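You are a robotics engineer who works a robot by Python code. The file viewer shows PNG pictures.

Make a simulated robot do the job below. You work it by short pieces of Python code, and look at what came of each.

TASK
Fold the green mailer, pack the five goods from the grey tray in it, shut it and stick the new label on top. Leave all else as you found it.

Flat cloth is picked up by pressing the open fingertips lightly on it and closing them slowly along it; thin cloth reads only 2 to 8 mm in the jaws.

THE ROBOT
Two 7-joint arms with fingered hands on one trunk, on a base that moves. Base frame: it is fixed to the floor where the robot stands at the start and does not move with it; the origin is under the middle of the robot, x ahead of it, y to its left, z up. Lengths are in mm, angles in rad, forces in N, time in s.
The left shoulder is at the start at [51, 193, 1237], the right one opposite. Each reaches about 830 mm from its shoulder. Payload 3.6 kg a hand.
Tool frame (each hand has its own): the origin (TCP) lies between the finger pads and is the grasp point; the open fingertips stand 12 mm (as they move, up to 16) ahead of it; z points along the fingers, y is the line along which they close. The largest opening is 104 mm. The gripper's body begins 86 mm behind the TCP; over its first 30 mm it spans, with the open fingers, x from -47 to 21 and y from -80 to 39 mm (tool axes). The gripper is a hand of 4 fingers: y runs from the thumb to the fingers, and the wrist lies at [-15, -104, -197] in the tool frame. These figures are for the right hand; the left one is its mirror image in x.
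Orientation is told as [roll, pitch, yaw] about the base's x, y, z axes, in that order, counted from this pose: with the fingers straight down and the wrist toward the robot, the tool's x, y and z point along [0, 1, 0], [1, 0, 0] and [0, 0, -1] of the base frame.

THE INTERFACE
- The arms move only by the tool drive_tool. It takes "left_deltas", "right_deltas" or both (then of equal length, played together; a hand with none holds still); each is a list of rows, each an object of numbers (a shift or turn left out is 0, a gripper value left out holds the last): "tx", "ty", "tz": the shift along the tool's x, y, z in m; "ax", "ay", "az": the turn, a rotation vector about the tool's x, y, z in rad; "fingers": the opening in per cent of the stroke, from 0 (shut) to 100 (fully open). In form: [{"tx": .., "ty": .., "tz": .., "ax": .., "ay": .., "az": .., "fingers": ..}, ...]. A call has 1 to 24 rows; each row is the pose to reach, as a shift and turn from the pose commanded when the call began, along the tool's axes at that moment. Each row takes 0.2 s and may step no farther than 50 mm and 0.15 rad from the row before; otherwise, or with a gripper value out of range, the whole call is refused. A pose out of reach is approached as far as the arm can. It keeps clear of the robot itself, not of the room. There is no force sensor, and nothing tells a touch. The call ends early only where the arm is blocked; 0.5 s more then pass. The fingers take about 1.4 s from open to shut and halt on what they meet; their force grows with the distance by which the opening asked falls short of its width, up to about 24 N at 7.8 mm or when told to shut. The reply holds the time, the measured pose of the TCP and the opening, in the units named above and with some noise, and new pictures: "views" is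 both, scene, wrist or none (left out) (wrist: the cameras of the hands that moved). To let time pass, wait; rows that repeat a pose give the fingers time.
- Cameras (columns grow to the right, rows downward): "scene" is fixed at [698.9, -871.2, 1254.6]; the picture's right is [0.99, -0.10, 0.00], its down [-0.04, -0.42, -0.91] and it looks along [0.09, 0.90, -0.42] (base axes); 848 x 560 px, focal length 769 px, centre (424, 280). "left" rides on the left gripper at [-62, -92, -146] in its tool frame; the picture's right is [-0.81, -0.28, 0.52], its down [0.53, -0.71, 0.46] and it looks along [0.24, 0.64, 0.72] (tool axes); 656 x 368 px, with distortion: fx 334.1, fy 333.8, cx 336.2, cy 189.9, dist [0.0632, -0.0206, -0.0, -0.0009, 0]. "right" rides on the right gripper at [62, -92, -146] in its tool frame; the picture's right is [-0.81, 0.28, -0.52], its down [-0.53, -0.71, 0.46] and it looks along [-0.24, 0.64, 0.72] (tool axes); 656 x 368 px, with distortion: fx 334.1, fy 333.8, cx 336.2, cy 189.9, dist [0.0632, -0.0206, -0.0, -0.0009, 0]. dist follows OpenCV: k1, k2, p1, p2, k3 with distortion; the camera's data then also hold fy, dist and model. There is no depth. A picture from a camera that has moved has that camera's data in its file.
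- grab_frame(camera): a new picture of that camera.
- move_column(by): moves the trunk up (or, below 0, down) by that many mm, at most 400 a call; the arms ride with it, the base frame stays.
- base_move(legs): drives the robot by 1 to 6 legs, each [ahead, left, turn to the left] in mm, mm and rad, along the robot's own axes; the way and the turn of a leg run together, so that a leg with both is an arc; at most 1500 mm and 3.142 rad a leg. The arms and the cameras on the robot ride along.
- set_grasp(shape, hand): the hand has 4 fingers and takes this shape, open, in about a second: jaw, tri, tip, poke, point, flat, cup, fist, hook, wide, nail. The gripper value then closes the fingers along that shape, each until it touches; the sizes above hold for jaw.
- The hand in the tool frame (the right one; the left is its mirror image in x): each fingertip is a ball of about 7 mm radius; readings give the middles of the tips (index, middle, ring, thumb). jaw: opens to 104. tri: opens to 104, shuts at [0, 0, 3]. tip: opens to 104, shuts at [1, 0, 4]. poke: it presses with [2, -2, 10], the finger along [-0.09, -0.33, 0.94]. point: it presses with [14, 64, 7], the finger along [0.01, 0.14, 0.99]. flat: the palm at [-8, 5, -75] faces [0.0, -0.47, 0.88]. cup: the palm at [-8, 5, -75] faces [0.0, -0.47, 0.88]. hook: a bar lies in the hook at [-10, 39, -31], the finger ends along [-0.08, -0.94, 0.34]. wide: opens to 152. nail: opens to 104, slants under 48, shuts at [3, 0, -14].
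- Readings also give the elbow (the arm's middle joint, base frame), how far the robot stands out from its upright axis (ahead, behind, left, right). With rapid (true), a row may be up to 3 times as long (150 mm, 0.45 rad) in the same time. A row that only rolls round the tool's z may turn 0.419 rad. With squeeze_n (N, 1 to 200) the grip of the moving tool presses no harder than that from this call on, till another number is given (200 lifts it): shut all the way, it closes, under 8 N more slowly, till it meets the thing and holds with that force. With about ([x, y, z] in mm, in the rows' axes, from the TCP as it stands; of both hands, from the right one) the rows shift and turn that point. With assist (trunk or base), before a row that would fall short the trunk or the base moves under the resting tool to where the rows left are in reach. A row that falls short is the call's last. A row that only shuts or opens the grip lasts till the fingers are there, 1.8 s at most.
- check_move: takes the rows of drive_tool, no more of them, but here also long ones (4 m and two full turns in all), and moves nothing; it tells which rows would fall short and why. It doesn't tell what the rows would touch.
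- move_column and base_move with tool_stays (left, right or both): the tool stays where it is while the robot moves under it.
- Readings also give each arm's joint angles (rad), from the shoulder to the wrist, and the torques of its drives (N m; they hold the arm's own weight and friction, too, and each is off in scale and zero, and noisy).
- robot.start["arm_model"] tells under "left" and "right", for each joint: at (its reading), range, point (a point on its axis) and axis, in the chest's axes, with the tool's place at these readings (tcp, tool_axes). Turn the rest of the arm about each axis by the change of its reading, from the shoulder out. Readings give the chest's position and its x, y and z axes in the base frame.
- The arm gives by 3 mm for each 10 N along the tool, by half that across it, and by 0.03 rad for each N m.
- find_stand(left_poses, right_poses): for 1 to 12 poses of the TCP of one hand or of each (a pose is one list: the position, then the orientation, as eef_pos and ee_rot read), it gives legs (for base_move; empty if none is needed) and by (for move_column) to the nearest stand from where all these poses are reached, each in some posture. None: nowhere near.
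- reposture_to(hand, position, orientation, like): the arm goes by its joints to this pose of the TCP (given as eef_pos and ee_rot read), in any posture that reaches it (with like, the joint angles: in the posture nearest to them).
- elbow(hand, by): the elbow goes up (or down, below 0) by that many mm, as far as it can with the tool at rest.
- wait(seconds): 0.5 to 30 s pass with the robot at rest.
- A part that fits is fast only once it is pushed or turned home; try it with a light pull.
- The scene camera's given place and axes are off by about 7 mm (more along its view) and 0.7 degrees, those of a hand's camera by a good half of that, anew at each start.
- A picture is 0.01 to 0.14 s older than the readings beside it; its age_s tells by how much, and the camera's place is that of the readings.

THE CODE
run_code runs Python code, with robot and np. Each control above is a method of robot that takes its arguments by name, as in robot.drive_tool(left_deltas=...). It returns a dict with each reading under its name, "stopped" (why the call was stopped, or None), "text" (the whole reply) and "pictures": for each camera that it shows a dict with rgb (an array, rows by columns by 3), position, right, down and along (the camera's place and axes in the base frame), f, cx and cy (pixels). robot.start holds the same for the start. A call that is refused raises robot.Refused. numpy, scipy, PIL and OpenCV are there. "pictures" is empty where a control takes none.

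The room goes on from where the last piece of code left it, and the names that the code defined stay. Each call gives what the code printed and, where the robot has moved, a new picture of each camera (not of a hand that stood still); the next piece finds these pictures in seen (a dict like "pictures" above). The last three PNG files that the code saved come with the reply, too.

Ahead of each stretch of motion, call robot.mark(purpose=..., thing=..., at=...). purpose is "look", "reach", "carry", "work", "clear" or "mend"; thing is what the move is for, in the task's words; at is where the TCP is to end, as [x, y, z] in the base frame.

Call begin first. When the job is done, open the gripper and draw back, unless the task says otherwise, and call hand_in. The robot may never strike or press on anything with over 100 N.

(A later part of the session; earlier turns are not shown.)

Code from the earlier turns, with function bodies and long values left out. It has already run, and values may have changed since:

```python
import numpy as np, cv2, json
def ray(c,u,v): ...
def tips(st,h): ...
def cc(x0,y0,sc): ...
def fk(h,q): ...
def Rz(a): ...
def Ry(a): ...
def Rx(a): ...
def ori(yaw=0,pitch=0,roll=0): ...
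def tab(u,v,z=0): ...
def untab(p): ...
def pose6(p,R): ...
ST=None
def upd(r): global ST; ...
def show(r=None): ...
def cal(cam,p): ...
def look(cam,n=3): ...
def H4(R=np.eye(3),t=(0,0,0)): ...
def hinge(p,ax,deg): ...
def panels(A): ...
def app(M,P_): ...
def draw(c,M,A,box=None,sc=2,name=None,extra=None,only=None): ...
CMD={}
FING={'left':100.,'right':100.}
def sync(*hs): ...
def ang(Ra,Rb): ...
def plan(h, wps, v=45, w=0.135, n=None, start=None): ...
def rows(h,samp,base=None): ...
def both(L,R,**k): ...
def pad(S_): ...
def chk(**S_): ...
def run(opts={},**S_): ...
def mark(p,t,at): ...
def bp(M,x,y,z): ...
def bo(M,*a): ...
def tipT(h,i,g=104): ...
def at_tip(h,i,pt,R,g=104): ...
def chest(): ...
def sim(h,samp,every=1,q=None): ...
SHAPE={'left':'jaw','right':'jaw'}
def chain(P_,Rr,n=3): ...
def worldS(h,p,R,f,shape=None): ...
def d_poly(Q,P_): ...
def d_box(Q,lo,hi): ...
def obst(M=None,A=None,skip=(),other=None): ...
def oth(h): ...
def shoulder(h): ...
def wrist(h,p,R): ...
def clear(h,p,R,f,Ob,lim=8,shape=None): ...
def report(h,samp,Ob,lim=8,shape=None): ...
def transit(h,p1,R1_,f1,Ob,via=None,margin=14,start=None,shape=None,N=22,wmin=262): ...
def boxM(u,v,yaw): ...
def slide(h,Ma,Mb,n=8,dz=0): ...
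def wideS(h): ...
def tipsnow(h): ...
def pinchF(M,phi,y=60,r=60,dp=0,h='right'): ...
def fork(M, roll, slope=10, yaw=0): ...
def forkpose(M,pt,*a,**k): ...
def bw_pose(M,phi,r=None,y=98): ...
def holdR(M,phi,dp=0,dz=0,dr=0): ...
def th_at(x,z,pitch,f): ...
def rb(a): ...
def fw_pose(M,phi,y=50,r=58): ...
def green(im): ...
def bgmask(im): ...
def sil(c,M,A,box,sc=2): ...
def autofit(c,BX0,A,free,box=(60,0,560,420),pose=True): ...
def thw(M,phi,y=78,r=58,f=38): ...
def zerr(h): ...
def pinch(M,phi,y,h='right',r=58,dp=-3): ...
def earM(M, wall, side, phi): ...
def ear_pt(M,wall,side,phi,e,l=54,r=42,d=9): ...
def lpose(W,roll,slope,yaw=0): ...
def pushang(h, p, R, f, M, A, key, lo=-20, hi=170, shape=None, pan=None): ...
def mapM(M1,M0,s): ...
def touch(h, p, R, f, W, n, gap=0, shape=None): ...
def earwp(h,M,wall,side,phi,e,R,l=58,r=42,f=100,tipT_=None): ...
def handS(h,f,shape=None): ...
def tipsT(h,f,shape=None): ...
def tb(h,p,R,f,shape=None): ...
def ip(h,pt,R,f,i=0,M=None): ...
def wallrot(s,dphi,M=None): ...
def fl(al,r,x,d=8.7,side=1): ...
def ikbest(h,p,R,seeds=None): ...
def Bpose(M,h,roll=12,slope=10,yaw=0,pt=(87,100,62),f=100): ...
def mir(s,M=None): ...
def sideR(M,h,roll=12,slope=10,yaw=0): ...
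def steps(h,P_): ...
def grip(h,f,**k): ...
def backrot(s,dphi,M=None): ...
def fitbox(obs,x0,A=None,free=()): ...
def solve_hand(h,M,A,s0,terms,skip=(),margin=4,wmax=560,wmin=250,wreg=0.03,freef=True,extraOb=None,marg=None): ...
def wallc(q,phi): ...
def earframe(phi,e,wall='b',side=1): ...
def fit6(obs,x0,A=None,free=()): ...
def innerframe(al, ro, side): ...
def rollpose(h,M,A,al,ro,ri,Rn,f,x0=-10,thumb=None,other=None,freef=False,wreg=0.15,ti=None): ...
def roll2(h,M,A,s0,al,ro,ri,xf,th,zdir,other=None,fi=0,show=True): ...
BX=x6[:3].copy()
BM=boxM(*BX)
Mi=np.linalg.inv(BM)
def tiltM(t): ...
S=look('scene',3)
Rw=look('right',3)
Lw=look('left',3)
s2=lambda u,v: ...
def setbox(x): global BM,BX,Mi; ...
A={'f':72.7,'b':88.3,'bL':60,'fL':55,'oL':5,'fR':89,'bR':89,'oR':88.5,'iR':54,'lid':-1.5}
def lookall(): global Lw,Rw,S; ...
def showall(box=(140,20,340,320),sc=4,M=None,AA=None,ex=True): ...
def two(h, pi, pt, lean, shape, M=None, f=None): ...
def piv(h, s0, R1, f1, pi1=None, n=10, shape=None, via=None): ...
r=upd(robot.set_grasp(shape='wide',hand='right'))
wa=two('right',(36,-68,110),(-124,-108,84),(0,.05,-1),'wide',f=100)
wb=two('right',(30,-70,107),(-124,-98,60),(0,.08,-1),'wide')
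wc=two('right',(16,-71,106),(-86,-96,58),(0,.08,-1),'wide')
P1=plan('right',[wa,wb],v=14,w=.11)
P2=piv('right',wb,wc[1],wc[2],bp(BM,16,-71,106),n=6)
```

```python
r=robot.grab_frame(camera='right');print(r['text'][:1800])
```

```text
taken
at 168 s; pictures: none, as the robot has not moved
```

```python
print(r.keys());print(ST['right_fingertips'],FING,ST['right_joint torques'])
c4=cc(120,20,4)
obs=[(S,c4(168,1118),'oR',0),(S,c4(650,1119),'oR',1),(S,c4(634,895),'oR',2),(S,c4(562,577),'dR',4),(S,c4(617,405),'lid',1),(S,c4(205,698),'iR',3),
(Rw,s2(553,421),'iR',3),(Rw,s2(705,279),'iR',2),(Rw,s2(180,402),'f',3),(Rw,s2(277,467),'f',5),(Rw,s2(1035,78),'lid',1),(Rw,s2(264,276),'b',3),(Rw,s2(313,122),'b',2),(Rw,s2(43,245),'bL',1),(Rw,s2(228,289),'sL1',2),(Rw,s2(160,302),'sL1',3),
(Lw,s2(762,574),'b',3),(Lw,s2(826,388),'b',2),(Lw,s2(546,624),'bL',1),(Lw,s2(734,616),'sL1',2),(Lw,s2(742,625),'sL1',1),(Lw,s2(667,693),'sL1',3),(Lw,s2(399,553),'fL',2)]
fr=('f','b','bL','fL','oR','iR','lid')
x6,M6=fit6(obs,BX,{**A,'f':88},fr)
x=fitbox(obs,BX,{**A,'f':88},fr)
print(app(np.linalg.inv(M6),tips(ST,'right')).round())
```

```text
dict_keys(['stopped', 'text', 'taken', 'pictures'])
[[6.0, 70.9, -6.1], [-11.2, 72.4, -6.3], [-26.0, 69.7, -5.8], [-0.8, -66.3, -3.5]] {'left': 0.0, 'right': np.float64(65.98887615937768)} [4.29, -1.61, 1.52, 8.67, -0.64, 0.98, -0.04]
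[ 77.1 -39.9 -23.7   0.4  -1.   -0.1] {'f': 87.7, 'b': 89.5, 'bL': 58.9, 'fL': 51.9, 'oR': 85.7, 'iR': 68.9, 'lid': -2.4} median 2.8 bad [('b', 3, 6), ('b', 2, 5), ('bL', 1, 6), ('sL1', 2, 4), ('sL1', 1, 7), ('sL1', 3, 7)]
[ 76.7 -39.  -24. ] {'f': 87.7, 'b': 89.1, 'bL': 59.4, 'fL': 51.4, 'oR': 84.8, 'iR': 70.8, 'lid': -0.5} median 3.2 bad [('oR', 2, 4), ('lid', 1, 5), ('iR', 3, 4), ('f', 3, 4), ('f', 5, 6), ('b', 3, 6), ('b', 2, 6), ('bL', 1, 5), ('sL1', 1, 6), ('sL1', 3, 6)]
[[ 30. -66. 119.]
 [ 35. -83. 118.]
 [ 36. -97. 115.]
 [-91. -97.  60.]]
at 168 s; pictures: none, as the robot has not moved
```

```python
Sp,Rp=S,Rw
lookall();print(np.abs(S['rgb'].astype(float)-Sp['rgb']).mean(),np.abs(Rw['rgb'].astype(float)-Rp['rgb']).mean())
draw(S,None,None,(120,120,300,320),5,'s.png',extra=tips(ST,'right'))
print(ST['text'][:1500])
```

```text
1.3869370507637018 0.5468832847295865
time: 167.6
left_eef_pos: [606.6, 278.8, 846.5]
left_ee_rot: [-0.738, -0.148, 0.843]
left_finger_gap: 0.0
left_shape: wide
left_fingertips: [[-6.7, 5.6, 5.3], [11.1, 4.3, 4.1], [27.6, 0.8, -0.5], [0.1, -7.3, 2.2]]
left_joint angles: [0.843, 0.539, -0.555, 1.936, 0.049, -1.009, 1.552]
left_joint torques: [9.27, 2.19, 3.51, 3.58, -0.24, 0.49, -0.04]
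left_elbow: [156.4, 378.7, 897.6]
right_eef_pos: [507.3, 63.4, 885.1]
right_ee_rot: [0.109, -0.436, 0.061]
right_finger_gap: 131.5
right_shape: wide
right_fingertips: [[6.0, 70.9, -6.1], [-11.2, 72.4, -6.3], [-26.0, 69.7, -5.8], [-0.8, -66.3, -3.5]]
right_joint angles: [0.595, 0.241, -0.752, 2.424, -0.581, -1.564, 0.833]
right_joint torques: [4.29, -1.61, 1.52, 8.67, -0.64, 0.98, -0.04]
right_elbow: [247.8, -202.9, 849.0]
right joints allow a turn about the tool's z of: [1.222, -5.934]
trunk travel left (down, up): [-385.0, 152.0]
robot x, y, heading: [64.5, 1.0, 0.274]
stands out: [622.0, 263.0, 414.0, 323.0]
chest position: [119.7, 17.1, 1161.0]
chest axes: [[0.839, 0.2351, -0.4908], [-0.2698, 0.9629, -0.0001], [0.4725, 0.1325, 0.8713]]
at 168 s; pictures: s.png
```

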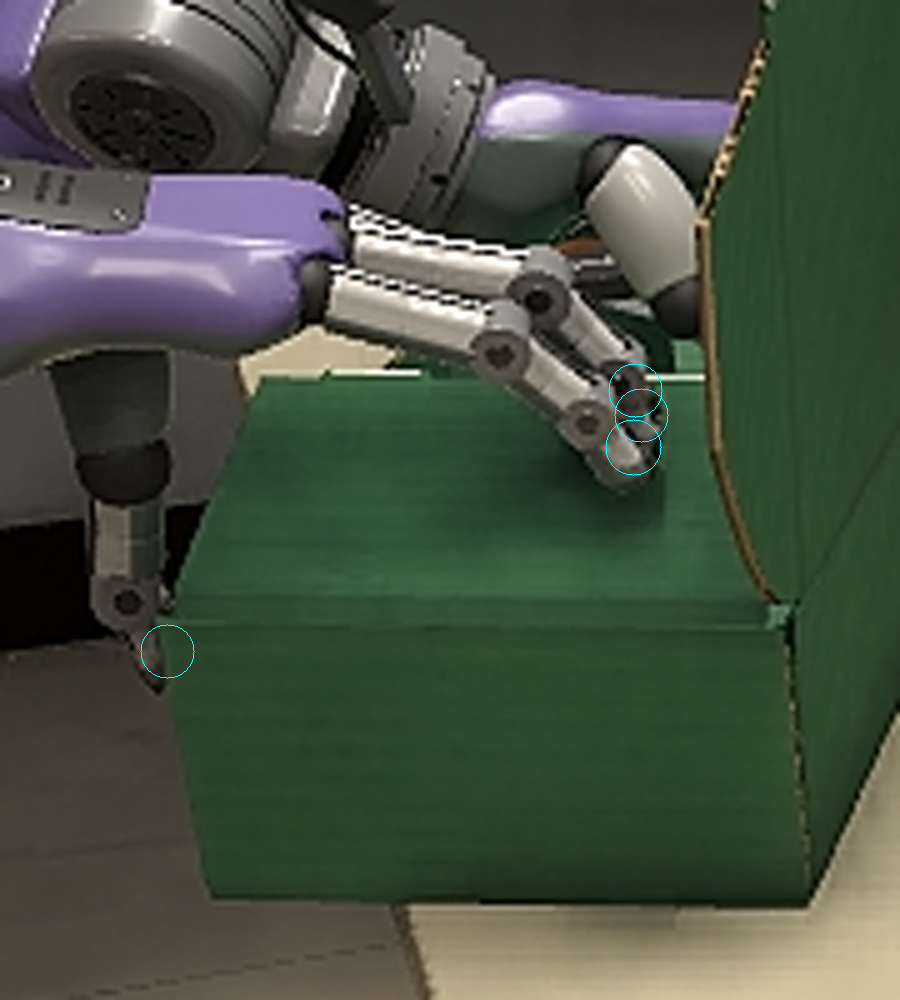

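```python
setbox([77,-39.3,-23.8]);A.update(f=88,b=89.3,iR=66,oR=87,fL=52,lid=-1)
fa=81.
print(tipsT('right',fa).round(1)); print(tb('right',*CMD['right'],fa),app(Mi,tips(ST,'right')).round())
def wpose(ro,x,tp,ly,f=None,ri=46,al=88):
    o,d,n=innerframe(al,ro,-1);pi=o+d*ri+n*8.5+[x,0,0]
    return two('right',pi,tp,(0,ly,-1),'wide',f=f)
L=[]
for ro,x,tp,ly in [(85,36,(-88,-96,56),-.05),(108,42,(-88,-96,50),-.25)]:
    s=wpose(ro,x,tp,ly,fa);L.append(s)
    print(tb('right',*s),pushang('right',*s,BM,A,'f',60,110),clear('right',*s,obst(BM,{**A,'iR':ro,'f':89},other=oth('left')),20))
P_=plan('right',L,v=9,w=.09,start=(*CMD['right'],fa));sim('right',P_,2)
```

```text
[[  6.   68.2  -3.3]
 [-11.   68.5  -2.4]
 [-28.   68.   -5.6]
 [  0.  -69.2  -4.8]]
[[26, -66, 117], [31, -82, 114], [34, -99, 115], [-94, -97, 59]] [[ 28. -66. 120.]
 [ 33. -83. 119.]
 [ 35. -97. 116.]
 [-91. -97.  59.]]
[[36, -74, 97], [39, -91, 97], [39, -108, 100], [-93, -97, 54]] (np.float64(90.0), 'th_6') W264 f:th_6 -1, fR:th_6 12, oR:th_6 18, iR:f0_9 -1
[[42, -71, 77], [44, -88, 81], [44, -104, 87], [-90, -96, 50]] (np.float64(95.0), 'th_5') W311 f:th_5 -7, fR:th_6 15, bR:f2_9 12, oR:f2_9 14, iR:f1_9 -1
  1 [ 0.57  0.11 -0.7   2.38 -0.65 -1.6   0.7 ] e0 m0.13 j4 elb [-315. -251.   41.] wr [-157.  -90.  222.]
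  3 [ 0.55 -0.08 -0.64  2.28 -0.79 -1.65  0.52] e0 m0.23 j4 elb [-318. -192.   43.] wr [-135.  -65.  228.]
  5 [ 0.6  -0.18 -0.62  2.16 -0.89 -1.72  0.39] e0 m0.22 j2 elb [-304. -162.   51.] wr [-111.  -41.  229.]
at 168 s; pictures: none, as the robot has not moved
```

```python
L=[]
for ro,x,tp,ly in [(85,33,(-96,-96,57),-.03),(110,35,(-97,-97,52),-.2)]:
    s=wpose(ro,x,tp,ly,fa,ri=47);L.append(s)
    print(tb('right',*s),pushang('right',*s,BM,A,'f',60,110),clear('right',*s,obst(BM,{**A,'iR':ro,'f':89},other=oth('left')),20))
P_=plan('right',L,v=7,w=.08,start=(*CMD['right'],fa))
mark('work','green mailer: right inner wall rolled over the ears',P_[-1][0])
tq0=np.array(ST['right_joint torques'])
ok=run(right=P_)
print(app(Mi,tips(ST,'right')).round(1),ST['right_fingertips'],np.array(ST['right_joint torques'])-tq0)
lookall();showall(box=(120,20,340,320),M=BM,AA={**A,'iR':110,'f':90})
```

```text
[[33, -73, 97], [36, -90, 97], [36, -107, 100], [-96, -96, 57]] (np.float64(88.0), 'th_6') W259 f:th_6 3, fR:th_6 14, oR:f2_9 20, iR:f0_9 -1
[[35, -70, 75], [38, -87, 78], [38, -103, 84], [-98, -97, 52]] (np.float64(90.0), 'th_5') W298 f:th_5 -1, fR:th_6 16, bR:f2_9 10, oR:f2_9 14, iR:f1_9 -3
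right err [ 0.9 -1.5  0. ] ang 0.015 gap 125.7 q [ 0.77  0.05 -0.77  2.21 -0.65 -1.94  0.62] elb [-254. -230.   54.]
[[  36.6  -71.8   76.7]
 [  40.7  -88.2   79.4]
 [  40.8 -102.8   84.2]
 [ -96.1  -98.    50.1]] [[5.5, 68.5, -3.4], [-11.5, 70.5, -2.5], [-26.7, 69.3, -4.8], [0.1, -69.3, -4.0]] [ 1.78 -1.71  0.1  -1.75  0.55 -0.79 -0.05]
at 170 s; pictures: scene, right, s.png, r.png, l.png
```

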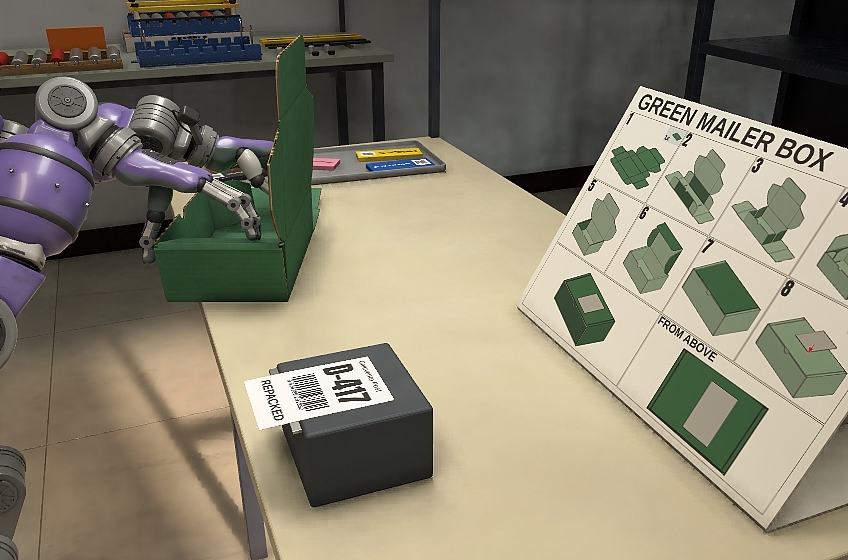

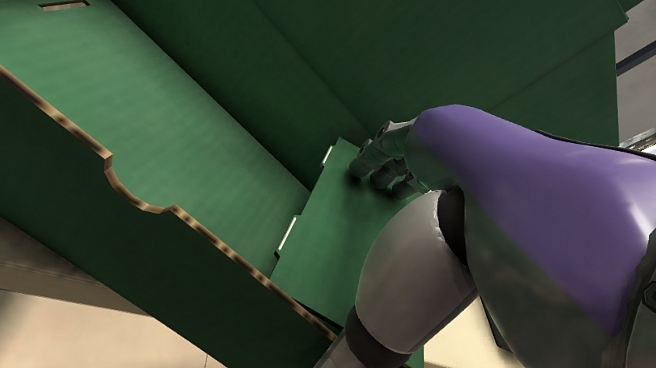

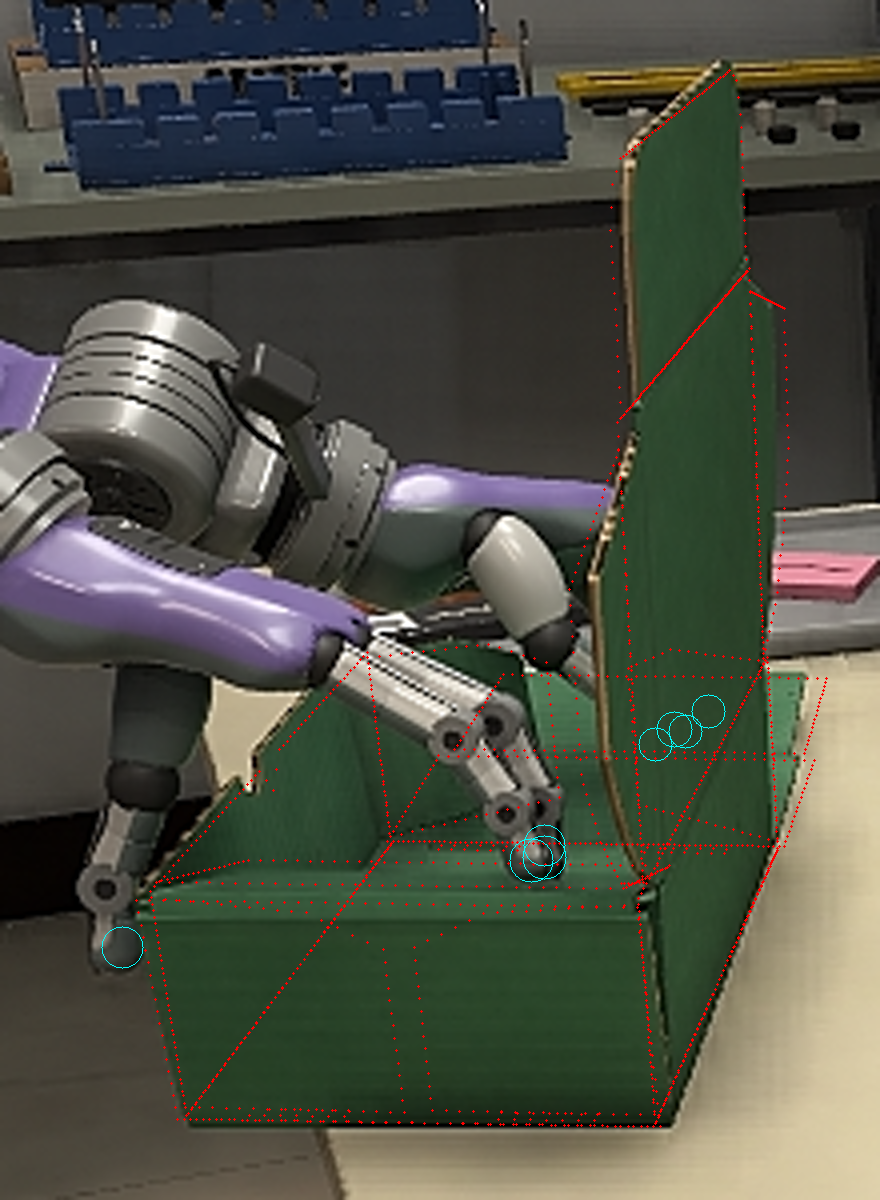

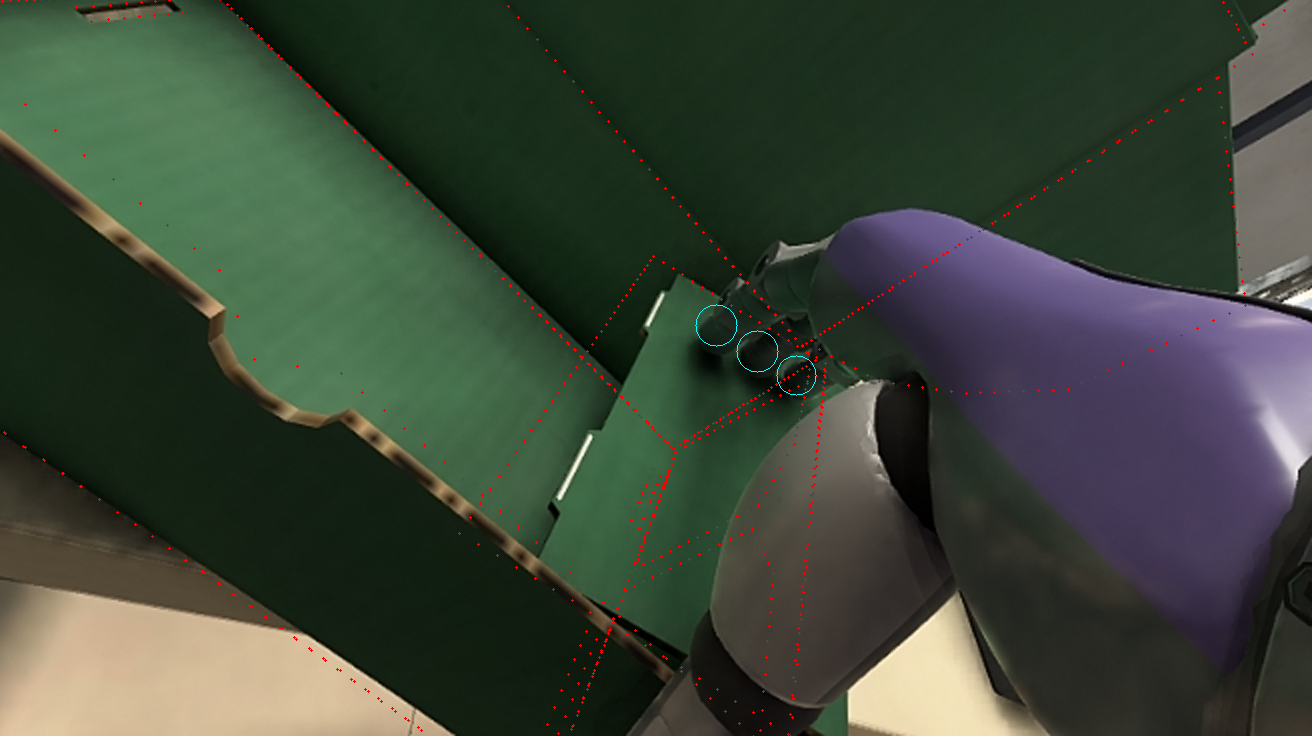

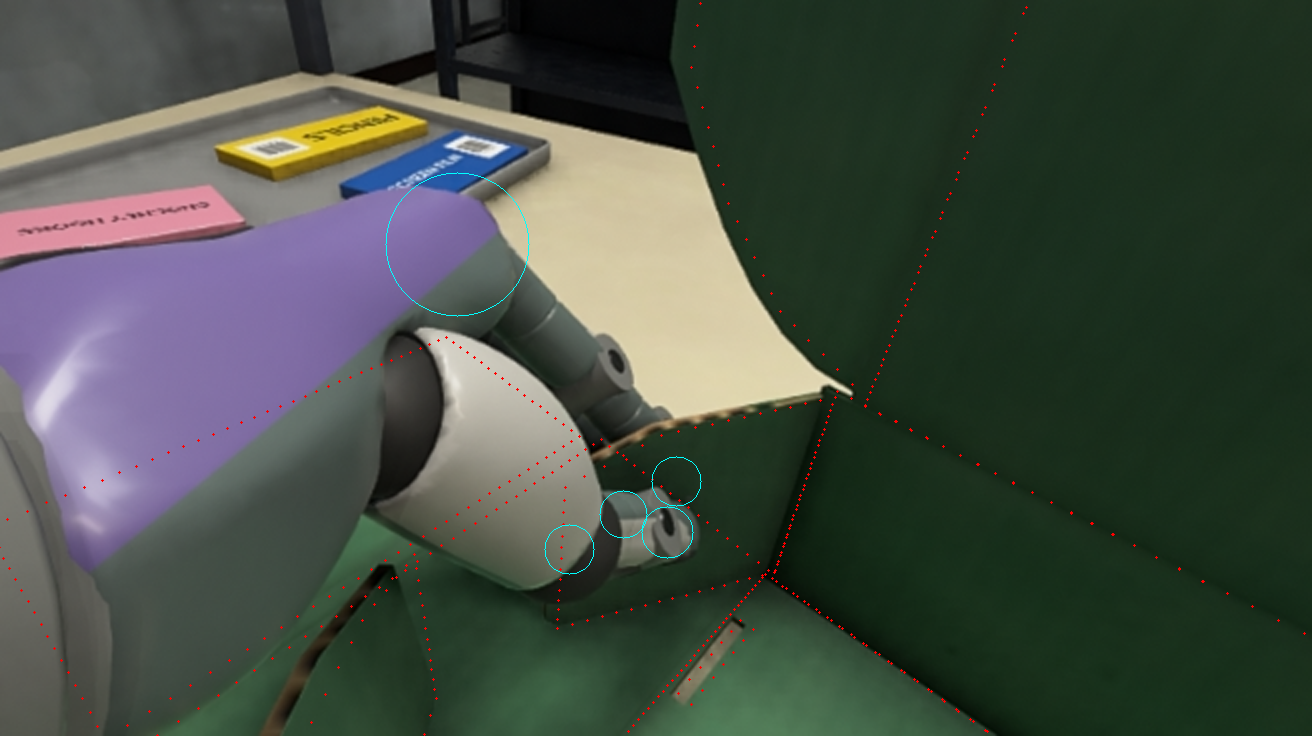

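```python
obs=[(S,c4(190,1126),'oR',0),(S,c4(672,1127),'oR',1),(S,c4(652,912),'oR',2),(S,c4(140,915),'oR',3),(S,c4(594,578),'dR',4),(S,c4(637,405),'lid',1),
(Rw,s2(678,277),'iR',2),(Rw,s2(219,312),'f',3),(Rw,s2(346,415),'f',5),(Rw,s2(1255,42),'lid',1),(Rw,s2(172,2),'sL1',2),(Rw,s2(80,10),'sL1',3),
(Lw,s2(764,575),'b',3),(Lw,s2(827,389),'b',2),(Lw,s2(546,624),'bL',1),(Lw,s2(736,618),'sL1',2),(Lw,s2(744,627),'sL1',1),(Lw,s2(670,696),'sL1',3),(Lw,s2(387,567),'fL',2)]
x=fitbox(obs,BX,{**A,'f':86,'iR':112},fr)
Mn=boxM(*x[:3]);An={**A,**dict(zip(fr,x[3:]))}
Pt=app(np.linalg.inv(Mn),tips(ST,'right'));print(Pt.round())
# inner wall plane from tab picks
o,d,n=innerframe(An['oR'],An['iR'],-1);print(((Pt-o)@d).round(),((Pt-o)@n).round())
Wn=Mn[:3,:3]@n;Wo=app(Mn,o)[0]
for uv in [(678,277),(542,553),(551,504),(592,431),(643,328),(663,292),(557,518)]:
    a,b=ray(Rw,*s2(*uv));X=a+b*((Wo-a)@Wn)/(b@Wn);Xb=app(np.linalg.inv(Mn),X)[0];print(uv,Xb.round(),round((Xb-o)@d))
draw(Rw,Mn,An,(200,100,460,368),4,'r.png');draw(S,Mn,An,(130,200,320,320),6,'s.png')
```

```text
[ 78.7 -40.5 -22.1] {'f': 86.4, 'b': 89.3, 'bL': 57.2, 'fL': 52.2, 'oR': 80.8, 'iR': 110.7, 'lid': -0.8} median 1.9 bad [('iR', 2, 12), ('f', 3, 9), ('f', 5, 10), ('lid', 1, 7), ('sL1', 2, 6), ('sL1', 3, 5)]
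[[  32.  -72.   77.]
 [  36.  -89.   79.]
 [  36. -104.   84.]
 [-101.  -95.   50.]]
[55. 38. 23. 39.] [  6.   6.   8. -24.]
(678, 277) [ 56. -57.  67.] 72
(542, 553) [-72. -57.  67.] 72
(551, 504) [-60. -54.  67.] 75
(592, 431) [-35. -55.  67.] 74
(643, 328) [ 16. -54.  67.] 75
(663, 292) [ 41. -55.  67.] 75
(557, 518) [-63. -57.  67.] 72
at 170 s; pictures: r.png, s.png
```

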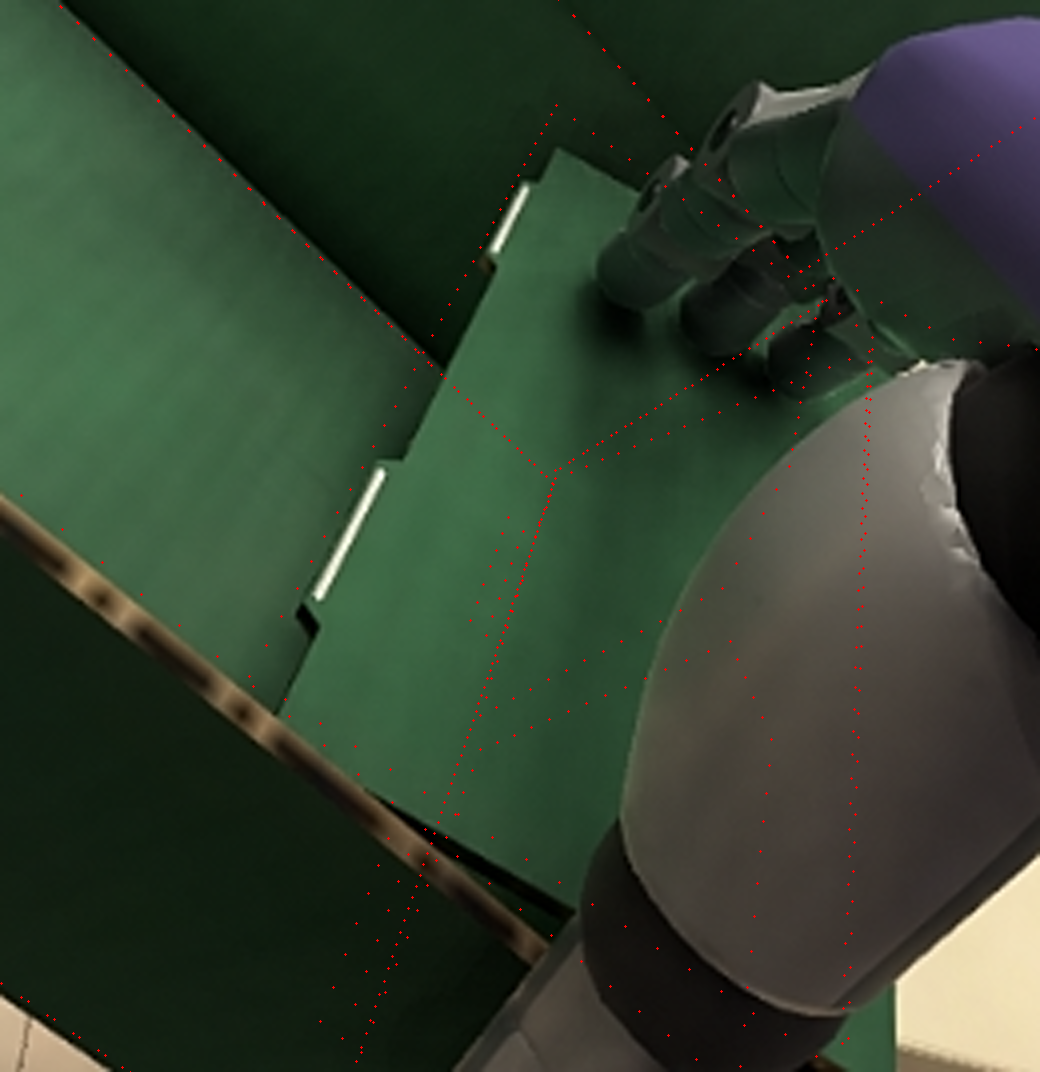

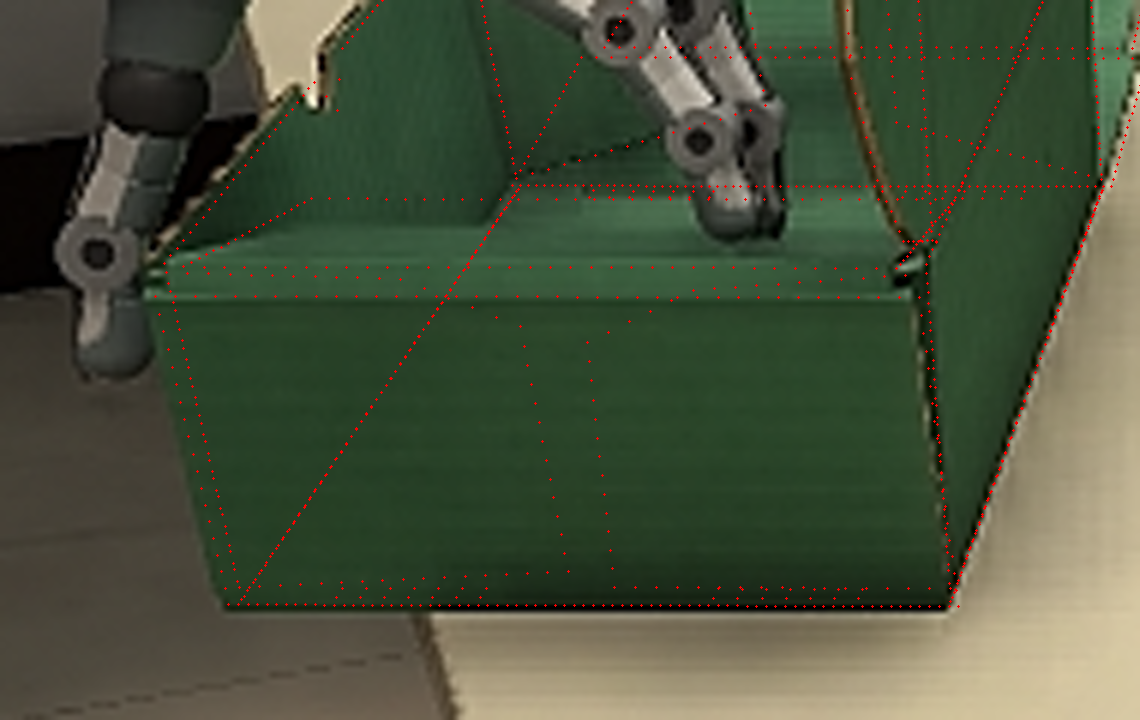

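```python
setbox([79,-40,-22.2]);A.update(f=85.5,b=89.3,iR=106,oR=80,fL=52,lid=-1,fR=84,bR=84)
sR=(*CMD['right'],fa)
Ob=obst(BM,A,other=oth('left'))
I1=(28,-79,85)
W_=[two('right',(30,-76,82),(-108,-112,56),(0,-.16,-1),'wide'),
    two('right',I1,(-98,-150,66),(0,-.1,-1),'wide'),
    two('right',I1,(-55,-168,62),(0.12,0,-1),'wide'),
    two('right',I1,(-10,-160,50),(0.3,0.2,-1),'wide')]
for s in W_: print(tb('right',*s),'%.0f'%s[2],clear('right',*s,Ob,20),np.round((BM[:3,:3].T@s[1])[:,2],2))
s=W_[-1];SQ=[]
for al,ro,ri,th,zd in [(84,112,47,(6,40,1),.36),(88,135,47,(14,37,1),.38),(89,160,46,(20,36,0),.36),(89,174,45,(26,38,0),.34)]:
    s=roll2('right',BM,A,(s[0],s[1],s[2]-2),al,ro,ri,26,th,zd,other=oth('left'));SQ.append(s)
def ipl(h,L,v=14,w=.11,df=7,start=None):
    # like plan, but the index tip (not the TCP) goes straight between waypoints
    s0=start or (*CMD[h],FING[h]);out=[]
    for s in L:
        a0=s0[0]+s0[1]@tipsT(h,s0[2])[0];a1=s[0]+s[1]@tipsT(h,s[2])[0]
        n=int(np.ceil(max(np.linalg.norm(a1-a0)/v,ang(s0[1],s[1])/w,abs(s[2]-s0[2])/df,1)));out+=piv(h,s0,s[1],s[2],a1,n=n);s0=s
    return out
P_=ipl('right',W_+SQ[:1],start=sR)
for s in P_: print(tb('right',*s),'%.0f'%s[2],clear('right',*s,Ob,12))
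sim('right',P_,3);chk(right=P_)
```

```text
[[30, -76, 82], [34, -93, 83], [35, -109, 89], [-108, -112, 56]] 86 W265 f:th_5 4, fR:th_5 8, bR:f2_9 12, oR:f2_9 19, iR:f1_9 -2 [ 0.22 -0.1  -0.97]
[[28, -79, 85], [36, -94, 85], [42, -110, 89], [-98, -150, 66]] 87 W218 f:th_6 18, fR:th_6 18, bR:f2_9 11, oR:th_6 6, iR:f1_9 -1 [ 0.17 -0.01 -0.99]
[[28, -79, 85], [40, -91, 86], [51, -103, 91], [-55, -168, 62]] 72 W215 lid:f2_9 18, bR:f2_9 15, dR:f2_9 19, iR:f1_9 -0 [ 0.2   0.08 -0.98]
[[28, -79, 85], [43, -88, 87], [56, -97, 93], [-10, -160, 50]] 53 W244 b:f2_9 18, lid:f2_9 14, dR:f2_9 17, oR:th_6 19, iR:f0_9 0 [ 0.32  0.26 -0.91]
(84, 112) c0.0 f38 [[26, -76, 77], [41, -83, 79], [54, -93, 85], [6, -134, 39]] W279 oR:th_9 1, iR:f1_9 0 z [ 0.36  0.44 -0.82] da 0.21
(88, 135) c0.1 f29 [[26, -76, 56], [41, -82, 60], [54, -89, 68], [14, -131, 37]] W271 oR:th_9 1, iR:f1_9 0 z [ 0.38  0.25 -0.89] da 0.26
(89, 160) c0.4 f17 [[24, -88, 40], [40, -93, 45], [53, -97, 55], [20, -130, 36]] W279 oR:th_9 0, iR:f2_9 0 z [ 0.36  0.08 -0.93] da 0.22
(89, 174) c0.2 f10 [[25, -100, 35], [40, -102, 41], [54, -103, 50], [26, -130, 38]] W298 oR:th_9 0, iR:f1_9 0 z [ 0.34 -0.02 -0.94] da 0.18
[[30, -76, 82], [34, -93, 83], [35, -109, 89], [-108, -112, 56]] 86 W265 f:th_5 4, fR:th_5 8, bR:f2_9 12, iR:f1_9 -2
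[[29, -77, 83], [34, -93, 84], [38, -110, 89], [-106, -125, 60]] 86 W245 f:th_6 4, fR:th_6 4, bR:f2_9 12, oR:th_6 12, iR:f1_9 -2
[[29, -78, 84], [35, -94, 85], [40, -110, 89], [-102, -138, 63]] 87 W229 f:th_6 8, fR:th_6 9, bR:f2_9 11, oR:th_6 5, iR:f1_9 -1
[[28, -79, 85], [36, -94, 85], [42, -110, 89], [-98, -150, 66]] 87 W218 bR:f2_9 11, oR:th_6 6, iR:f1_9 -1
[[28, -79, 85], [37, -93, 85], [45, -108, 90], [-84, -158, 64]] 82 W212 oR:th_6 10, iR:f1_9 -1
[[28, -79, 85], [39, -92, 86], [48, -106, 90], [-69, -164, 63]] 77 W211 iR:f1_9 -0
[[28, -79, 85], [40, -91, 86], [51, -103, 91], [-55, -168, 62]] 72 W215 iR:f1_9 -0
[[28, -79, 85], [41, -90, 86], [53, -102, 92], [-43, -168, 58]] 67 W218 iR:f1_9 0
[[28, -79, 85], [41, -89, 86], [54, -100, 92], [-32, -166, 54]] 62 W224 iR:f0_9 0
[[28, -79, 85], [42, -88, 87], [55, -99, 93], [-21, -164, 52]] 58 W233 iR:f0_9 0
[[28, -79, 85], [43, -88, 87], [56, -97, 93], [-10, -160, 50]] 53 W244 iR:f0_9 0
[[27, -78, 82], [42, -86, 85], [55, -96, 91], [-4, -151, 45]] 48 W254 iR:f0_9 -2
[[27, -77, 80], [41, -85, 82], [55, -94, 88], [1, -143, 41]] 43 W266 fR:th_9 11, bR:th_9 10, oR:th_9 7, iR:f0_9 -5
[[26, -76, 77], [41, -83, 79], [54, -93, 85], [6, -134, 39]] 38 W279 fR:th_8 8, bR:th_9 0, oR:th_9 -2, iR:f0_9 -7
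  1 [ 0.63 -0.01 -0.64  2.3  -0.64 -1.79  0.44] e0 m0.21 j4 elb [-296. -214.   44.] wr [-128.  -78.  237.]
  4 [ 0.59  0.04 -0.41  2.43 -0.24 -1.74  0.19] e0 m0.08 j4 elb [-305. -238.   42.] wr [-126. -146.  251.]
  7 [ 0.65  0.37 -0.33  2.43  0.26 -1.55  0.19] e0 m0.09 j4 elb [-288. -338.   63.] wr [-111. -205.  249.]
  10 [ 0.59  0.6  -0.32  2.37  0.46 -1.14  0.11] e0 m0.14 j4 elb [-306. -404.   92.] wr [-105. -242.  222.]
  13 [ 0.51  0.69 -0.32  2.27  0.59 -0.75 -0.03] e0 m0.24 j4 elb [-326. -426.  105.] wr [ -99. -266.  184.]
  14 [ 0.5   0.71 -0.33  2.23  0.64 -0.62 -0.08] e0 m0.28 j4 elb [-331. -430.  107.] wr [ -97. -271.  169.]
14 rows: every row is in reach
right fingertips at the last pose, as now bent (base frame): [[581.0, 83.0, 901.0], [596.0, 75.0, 903.0], [607.0, 64.0, 907.0], [527.0, -19.0, 827.0]]
at 170 s; pictures: scene
```

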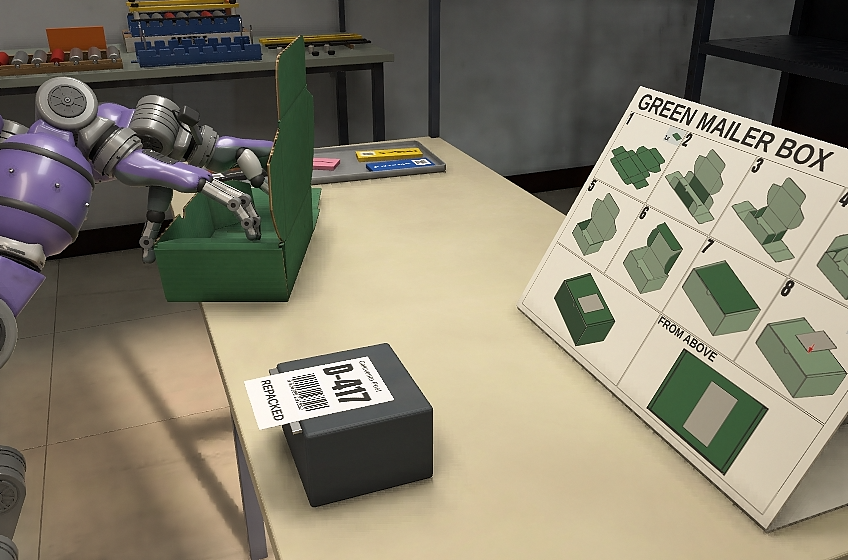

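```python
W_[0]=two('right',(30,-76,82),(-111,-114,57),(0,-.16,-1),'wide')
W_[1]=two('right',I1,(-103,-157,70),(0,-.1,-1),'wide')
W_[2]=two('right',(27,-79,85),(-42,-170,59),(0.2,0.05,-1),'wide')
P_=ipl('right',W_[:3],start=sR,w=.12,df=6)
for s in P_: print(tb('right',*s),'%.0f'%s[2],clear('right',*s,Ob,12))
mark('reach','green mailer: right outer wall, thumb back round the corner',P_[-1][0])
ok=run(right=P_)
print(app(Mi,tips(ST,'right')).round(1),ST['right_fingertips'])
lookall();showall(box=(120,20,340,320),M=BM,AA=A)
```

```text
[[30, -74, 79], [33, -90, 81], [34, -107, 86], [-107, -104, 54]] 85 W280 f:th_5 3, bR:f2_9 12, iR:f0_9 -5
[[30, -76, 82], [34, -93, 83], [35, -109, 88], [-111, -114, 57]] 88 W263 f:th_5 6, fR:th_5 9, bR:f2_9 12, iR:f1_9 -3
[[29, -77, 83], [35, -93, 84], [38, -109, 89], [-110, -128, 62]] 90 W243 f:th_5 7, fR:th_6 8, bR:f2_9 11, iR:f1_9 -2
[[29, -78, 84], [35, -94, 85], [40, -110, 89], [-107, -143, 66]] 91 W228 bR:f2_9 11, oR:th_6 9, iR:f1_9 -1
[[28, -79, 85], [36, -94, 85], [43, -109, 89], [-103, -157, 70]] 92 W218 bR:f2_9 11, iR:f1_9 -1
[[28, -79, 85], [37, -93, 85], [45, -108, 89], [-91, -162, 67]] 87 W213 bR:f2_9 12, iR:f1_9 -1
[[28, -79, 85], [38, -92, 86], [47, -107, 90], [-78, -166, 64]] 82 W211 iR:f1_9 -0
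[[27, -79, 85], [39, -92, 86], [49, -105, 91], [-66, -169, 62]] 77 W211 iR:f1_9 0
[[27, -79, 85], [39, -91, 86], [51, -103, 92], [-54, -170, 60]] 72 W213 iR:f1_9 0
[[27, -79, 85], [40, -90, 87], [52, -101, 92], [-42, -170, 59]] 67 W218 iR:f0_9 0
right err [-0.  -2.2  0.6] ang 0.008 gap 86.6 q [ 0.63  0.45 -0.31  2.42  0.34 -1.43  0.14] elb [-296. -363.   72.]
[[  24.5  -88.    82.2]
 [  38.7  -94.5   89. ]
 [  52.8 -102.    94.1]
 [ -22.9 -151.    63.5]] [[4.4, 49.9, 5.6], [-11.2, 55.6, 1.8], [-27.2, 60.1, -0.5], [-0.2, -31.0, 4.8]]
at 173 s; pictures: scene, right, s.png, r.png, l.png
```

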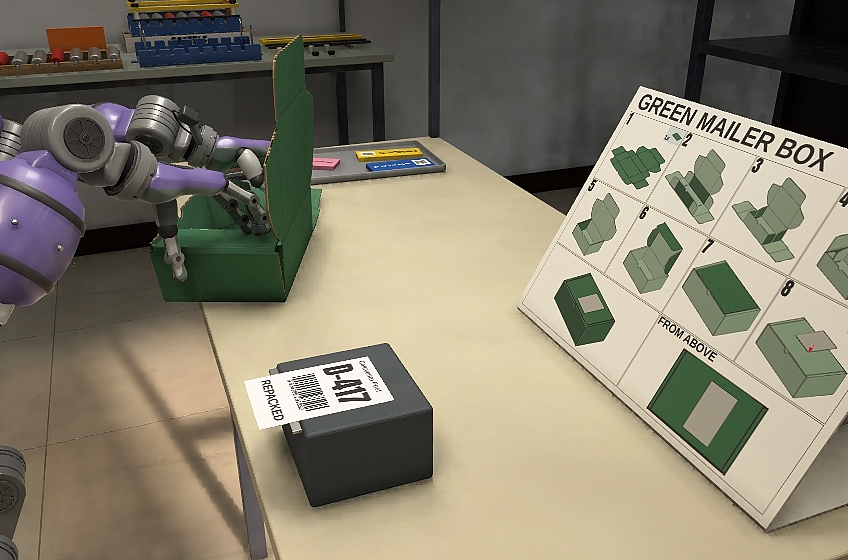

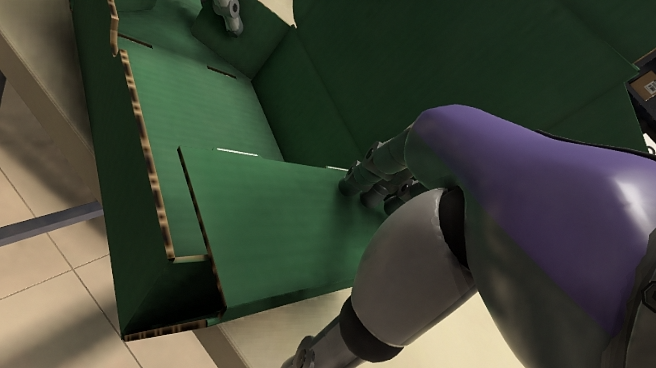

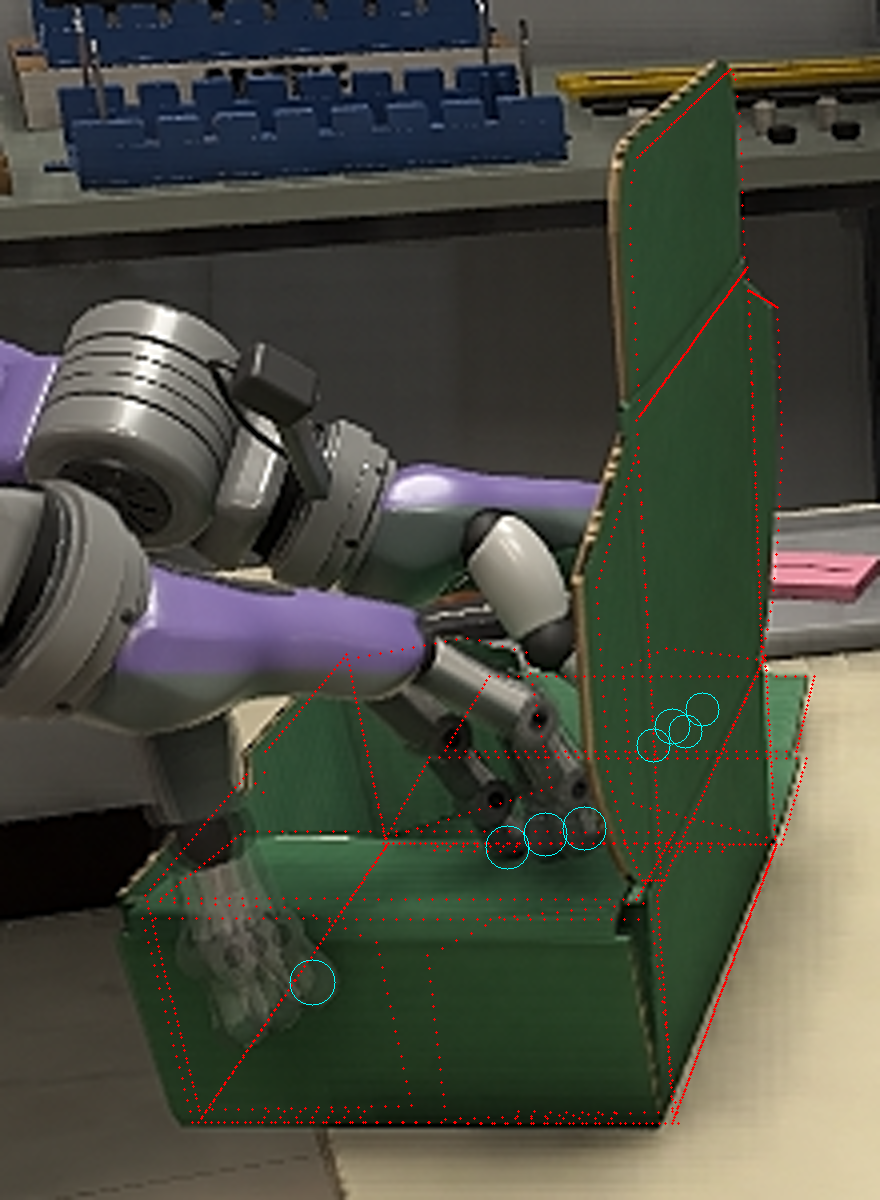

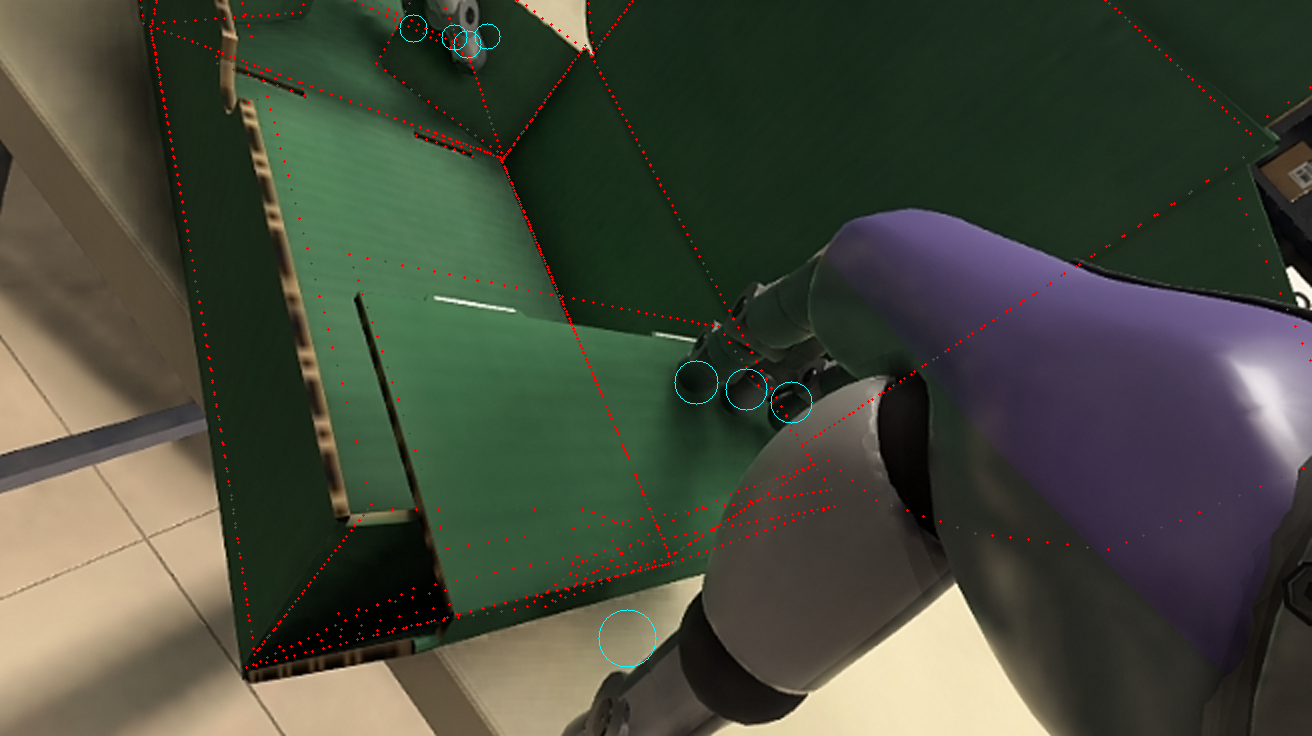

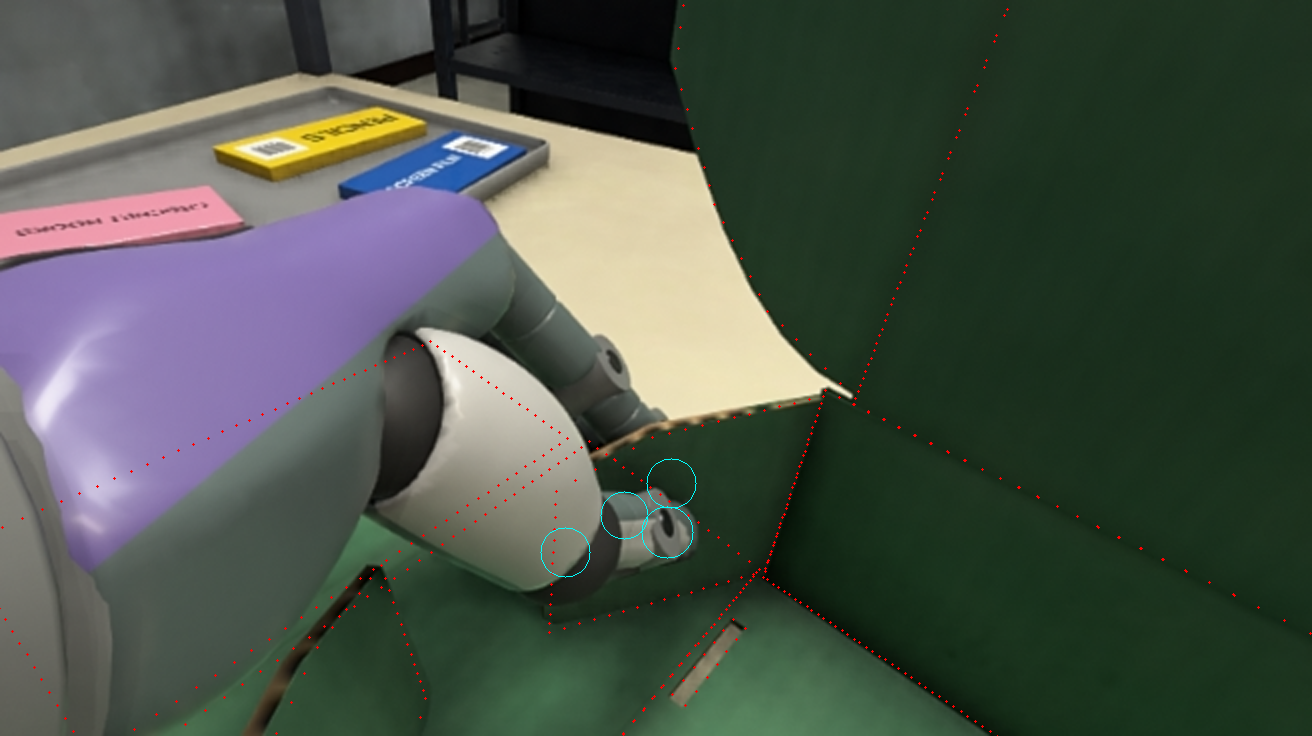

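```python
lookall()
obs=[(S,c4(182,1126),'oR',0),(S,c4(662,1127),'oR',1),(S,c4(630,935),'oR',2),(S,c4(122,937),'oR',3),(S,c4(580,578),'dR',4),(S,c4(625,405),'lid',1),(S,c4(122,897),'f',6),
(Rw,s2(358,295),'iR',3),(Rw,s2(343,517),'f',6),(Rw,s2(246,102),'f',5),(Rw,s2(247,672),'f',0),(Rw,s2(415,647),'oR',3),(Rw,s2(1277,140),'lid',1),(Rw,s2(503,160),'b',3),(Rw,s2(585,47),'b',2),
(Lw,s2(764,575),'b',3),(Lw,s2(827,390),'b',2),(Lw,s2(546,624),'bL',1),(Lw,s2(737,620),'sL1',2),(Lw,s2(745,629),'sL1',1),(Lw,s2(670,698),'sL1',3),(Lw,s2(376,569),'fL',2)]
x=fitbox(obs,BX,{**A,'f':84,'iR':112,'oR':72},fr)
Mn=boxM(*x[:3]);An={**A,**dict(zip(fr,x[3:]))}
e=app(np.eye(4),tipsT('right',FING['right'])@CMD['right'][1].T+CMD['right'][0])
print(app(np.linalg.inv(Mn),e).round())
draw(Rw,Mn,An,(100,100,460,368),3.5,'r.png',extra=e);draw(S,Mn,An,(130,170,320,320),6,'s.png',extra=e)
```

```text
[ 78.1 -40.2 -22.4] {'f': 82.9, 'b': 89.0, 'bL': 57.4, 'fL': 53.6, 'oR': 73.4, 'iR': 113.6, 'lid': 0.8} median 2.0 bad [('lid', 1, 4), ('iR', 3, 5), ('f', 6, 4), ('f', 5, 5), ('f', 0, 8), ('lid', 1, 6)]
[[  28.  -78.   85.]
 [  41.  -89.   87.]
 [  53. -100.   92.]
 [ -41. -170.   59.]]
at 173 s; pictures: r.png, s.png
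```

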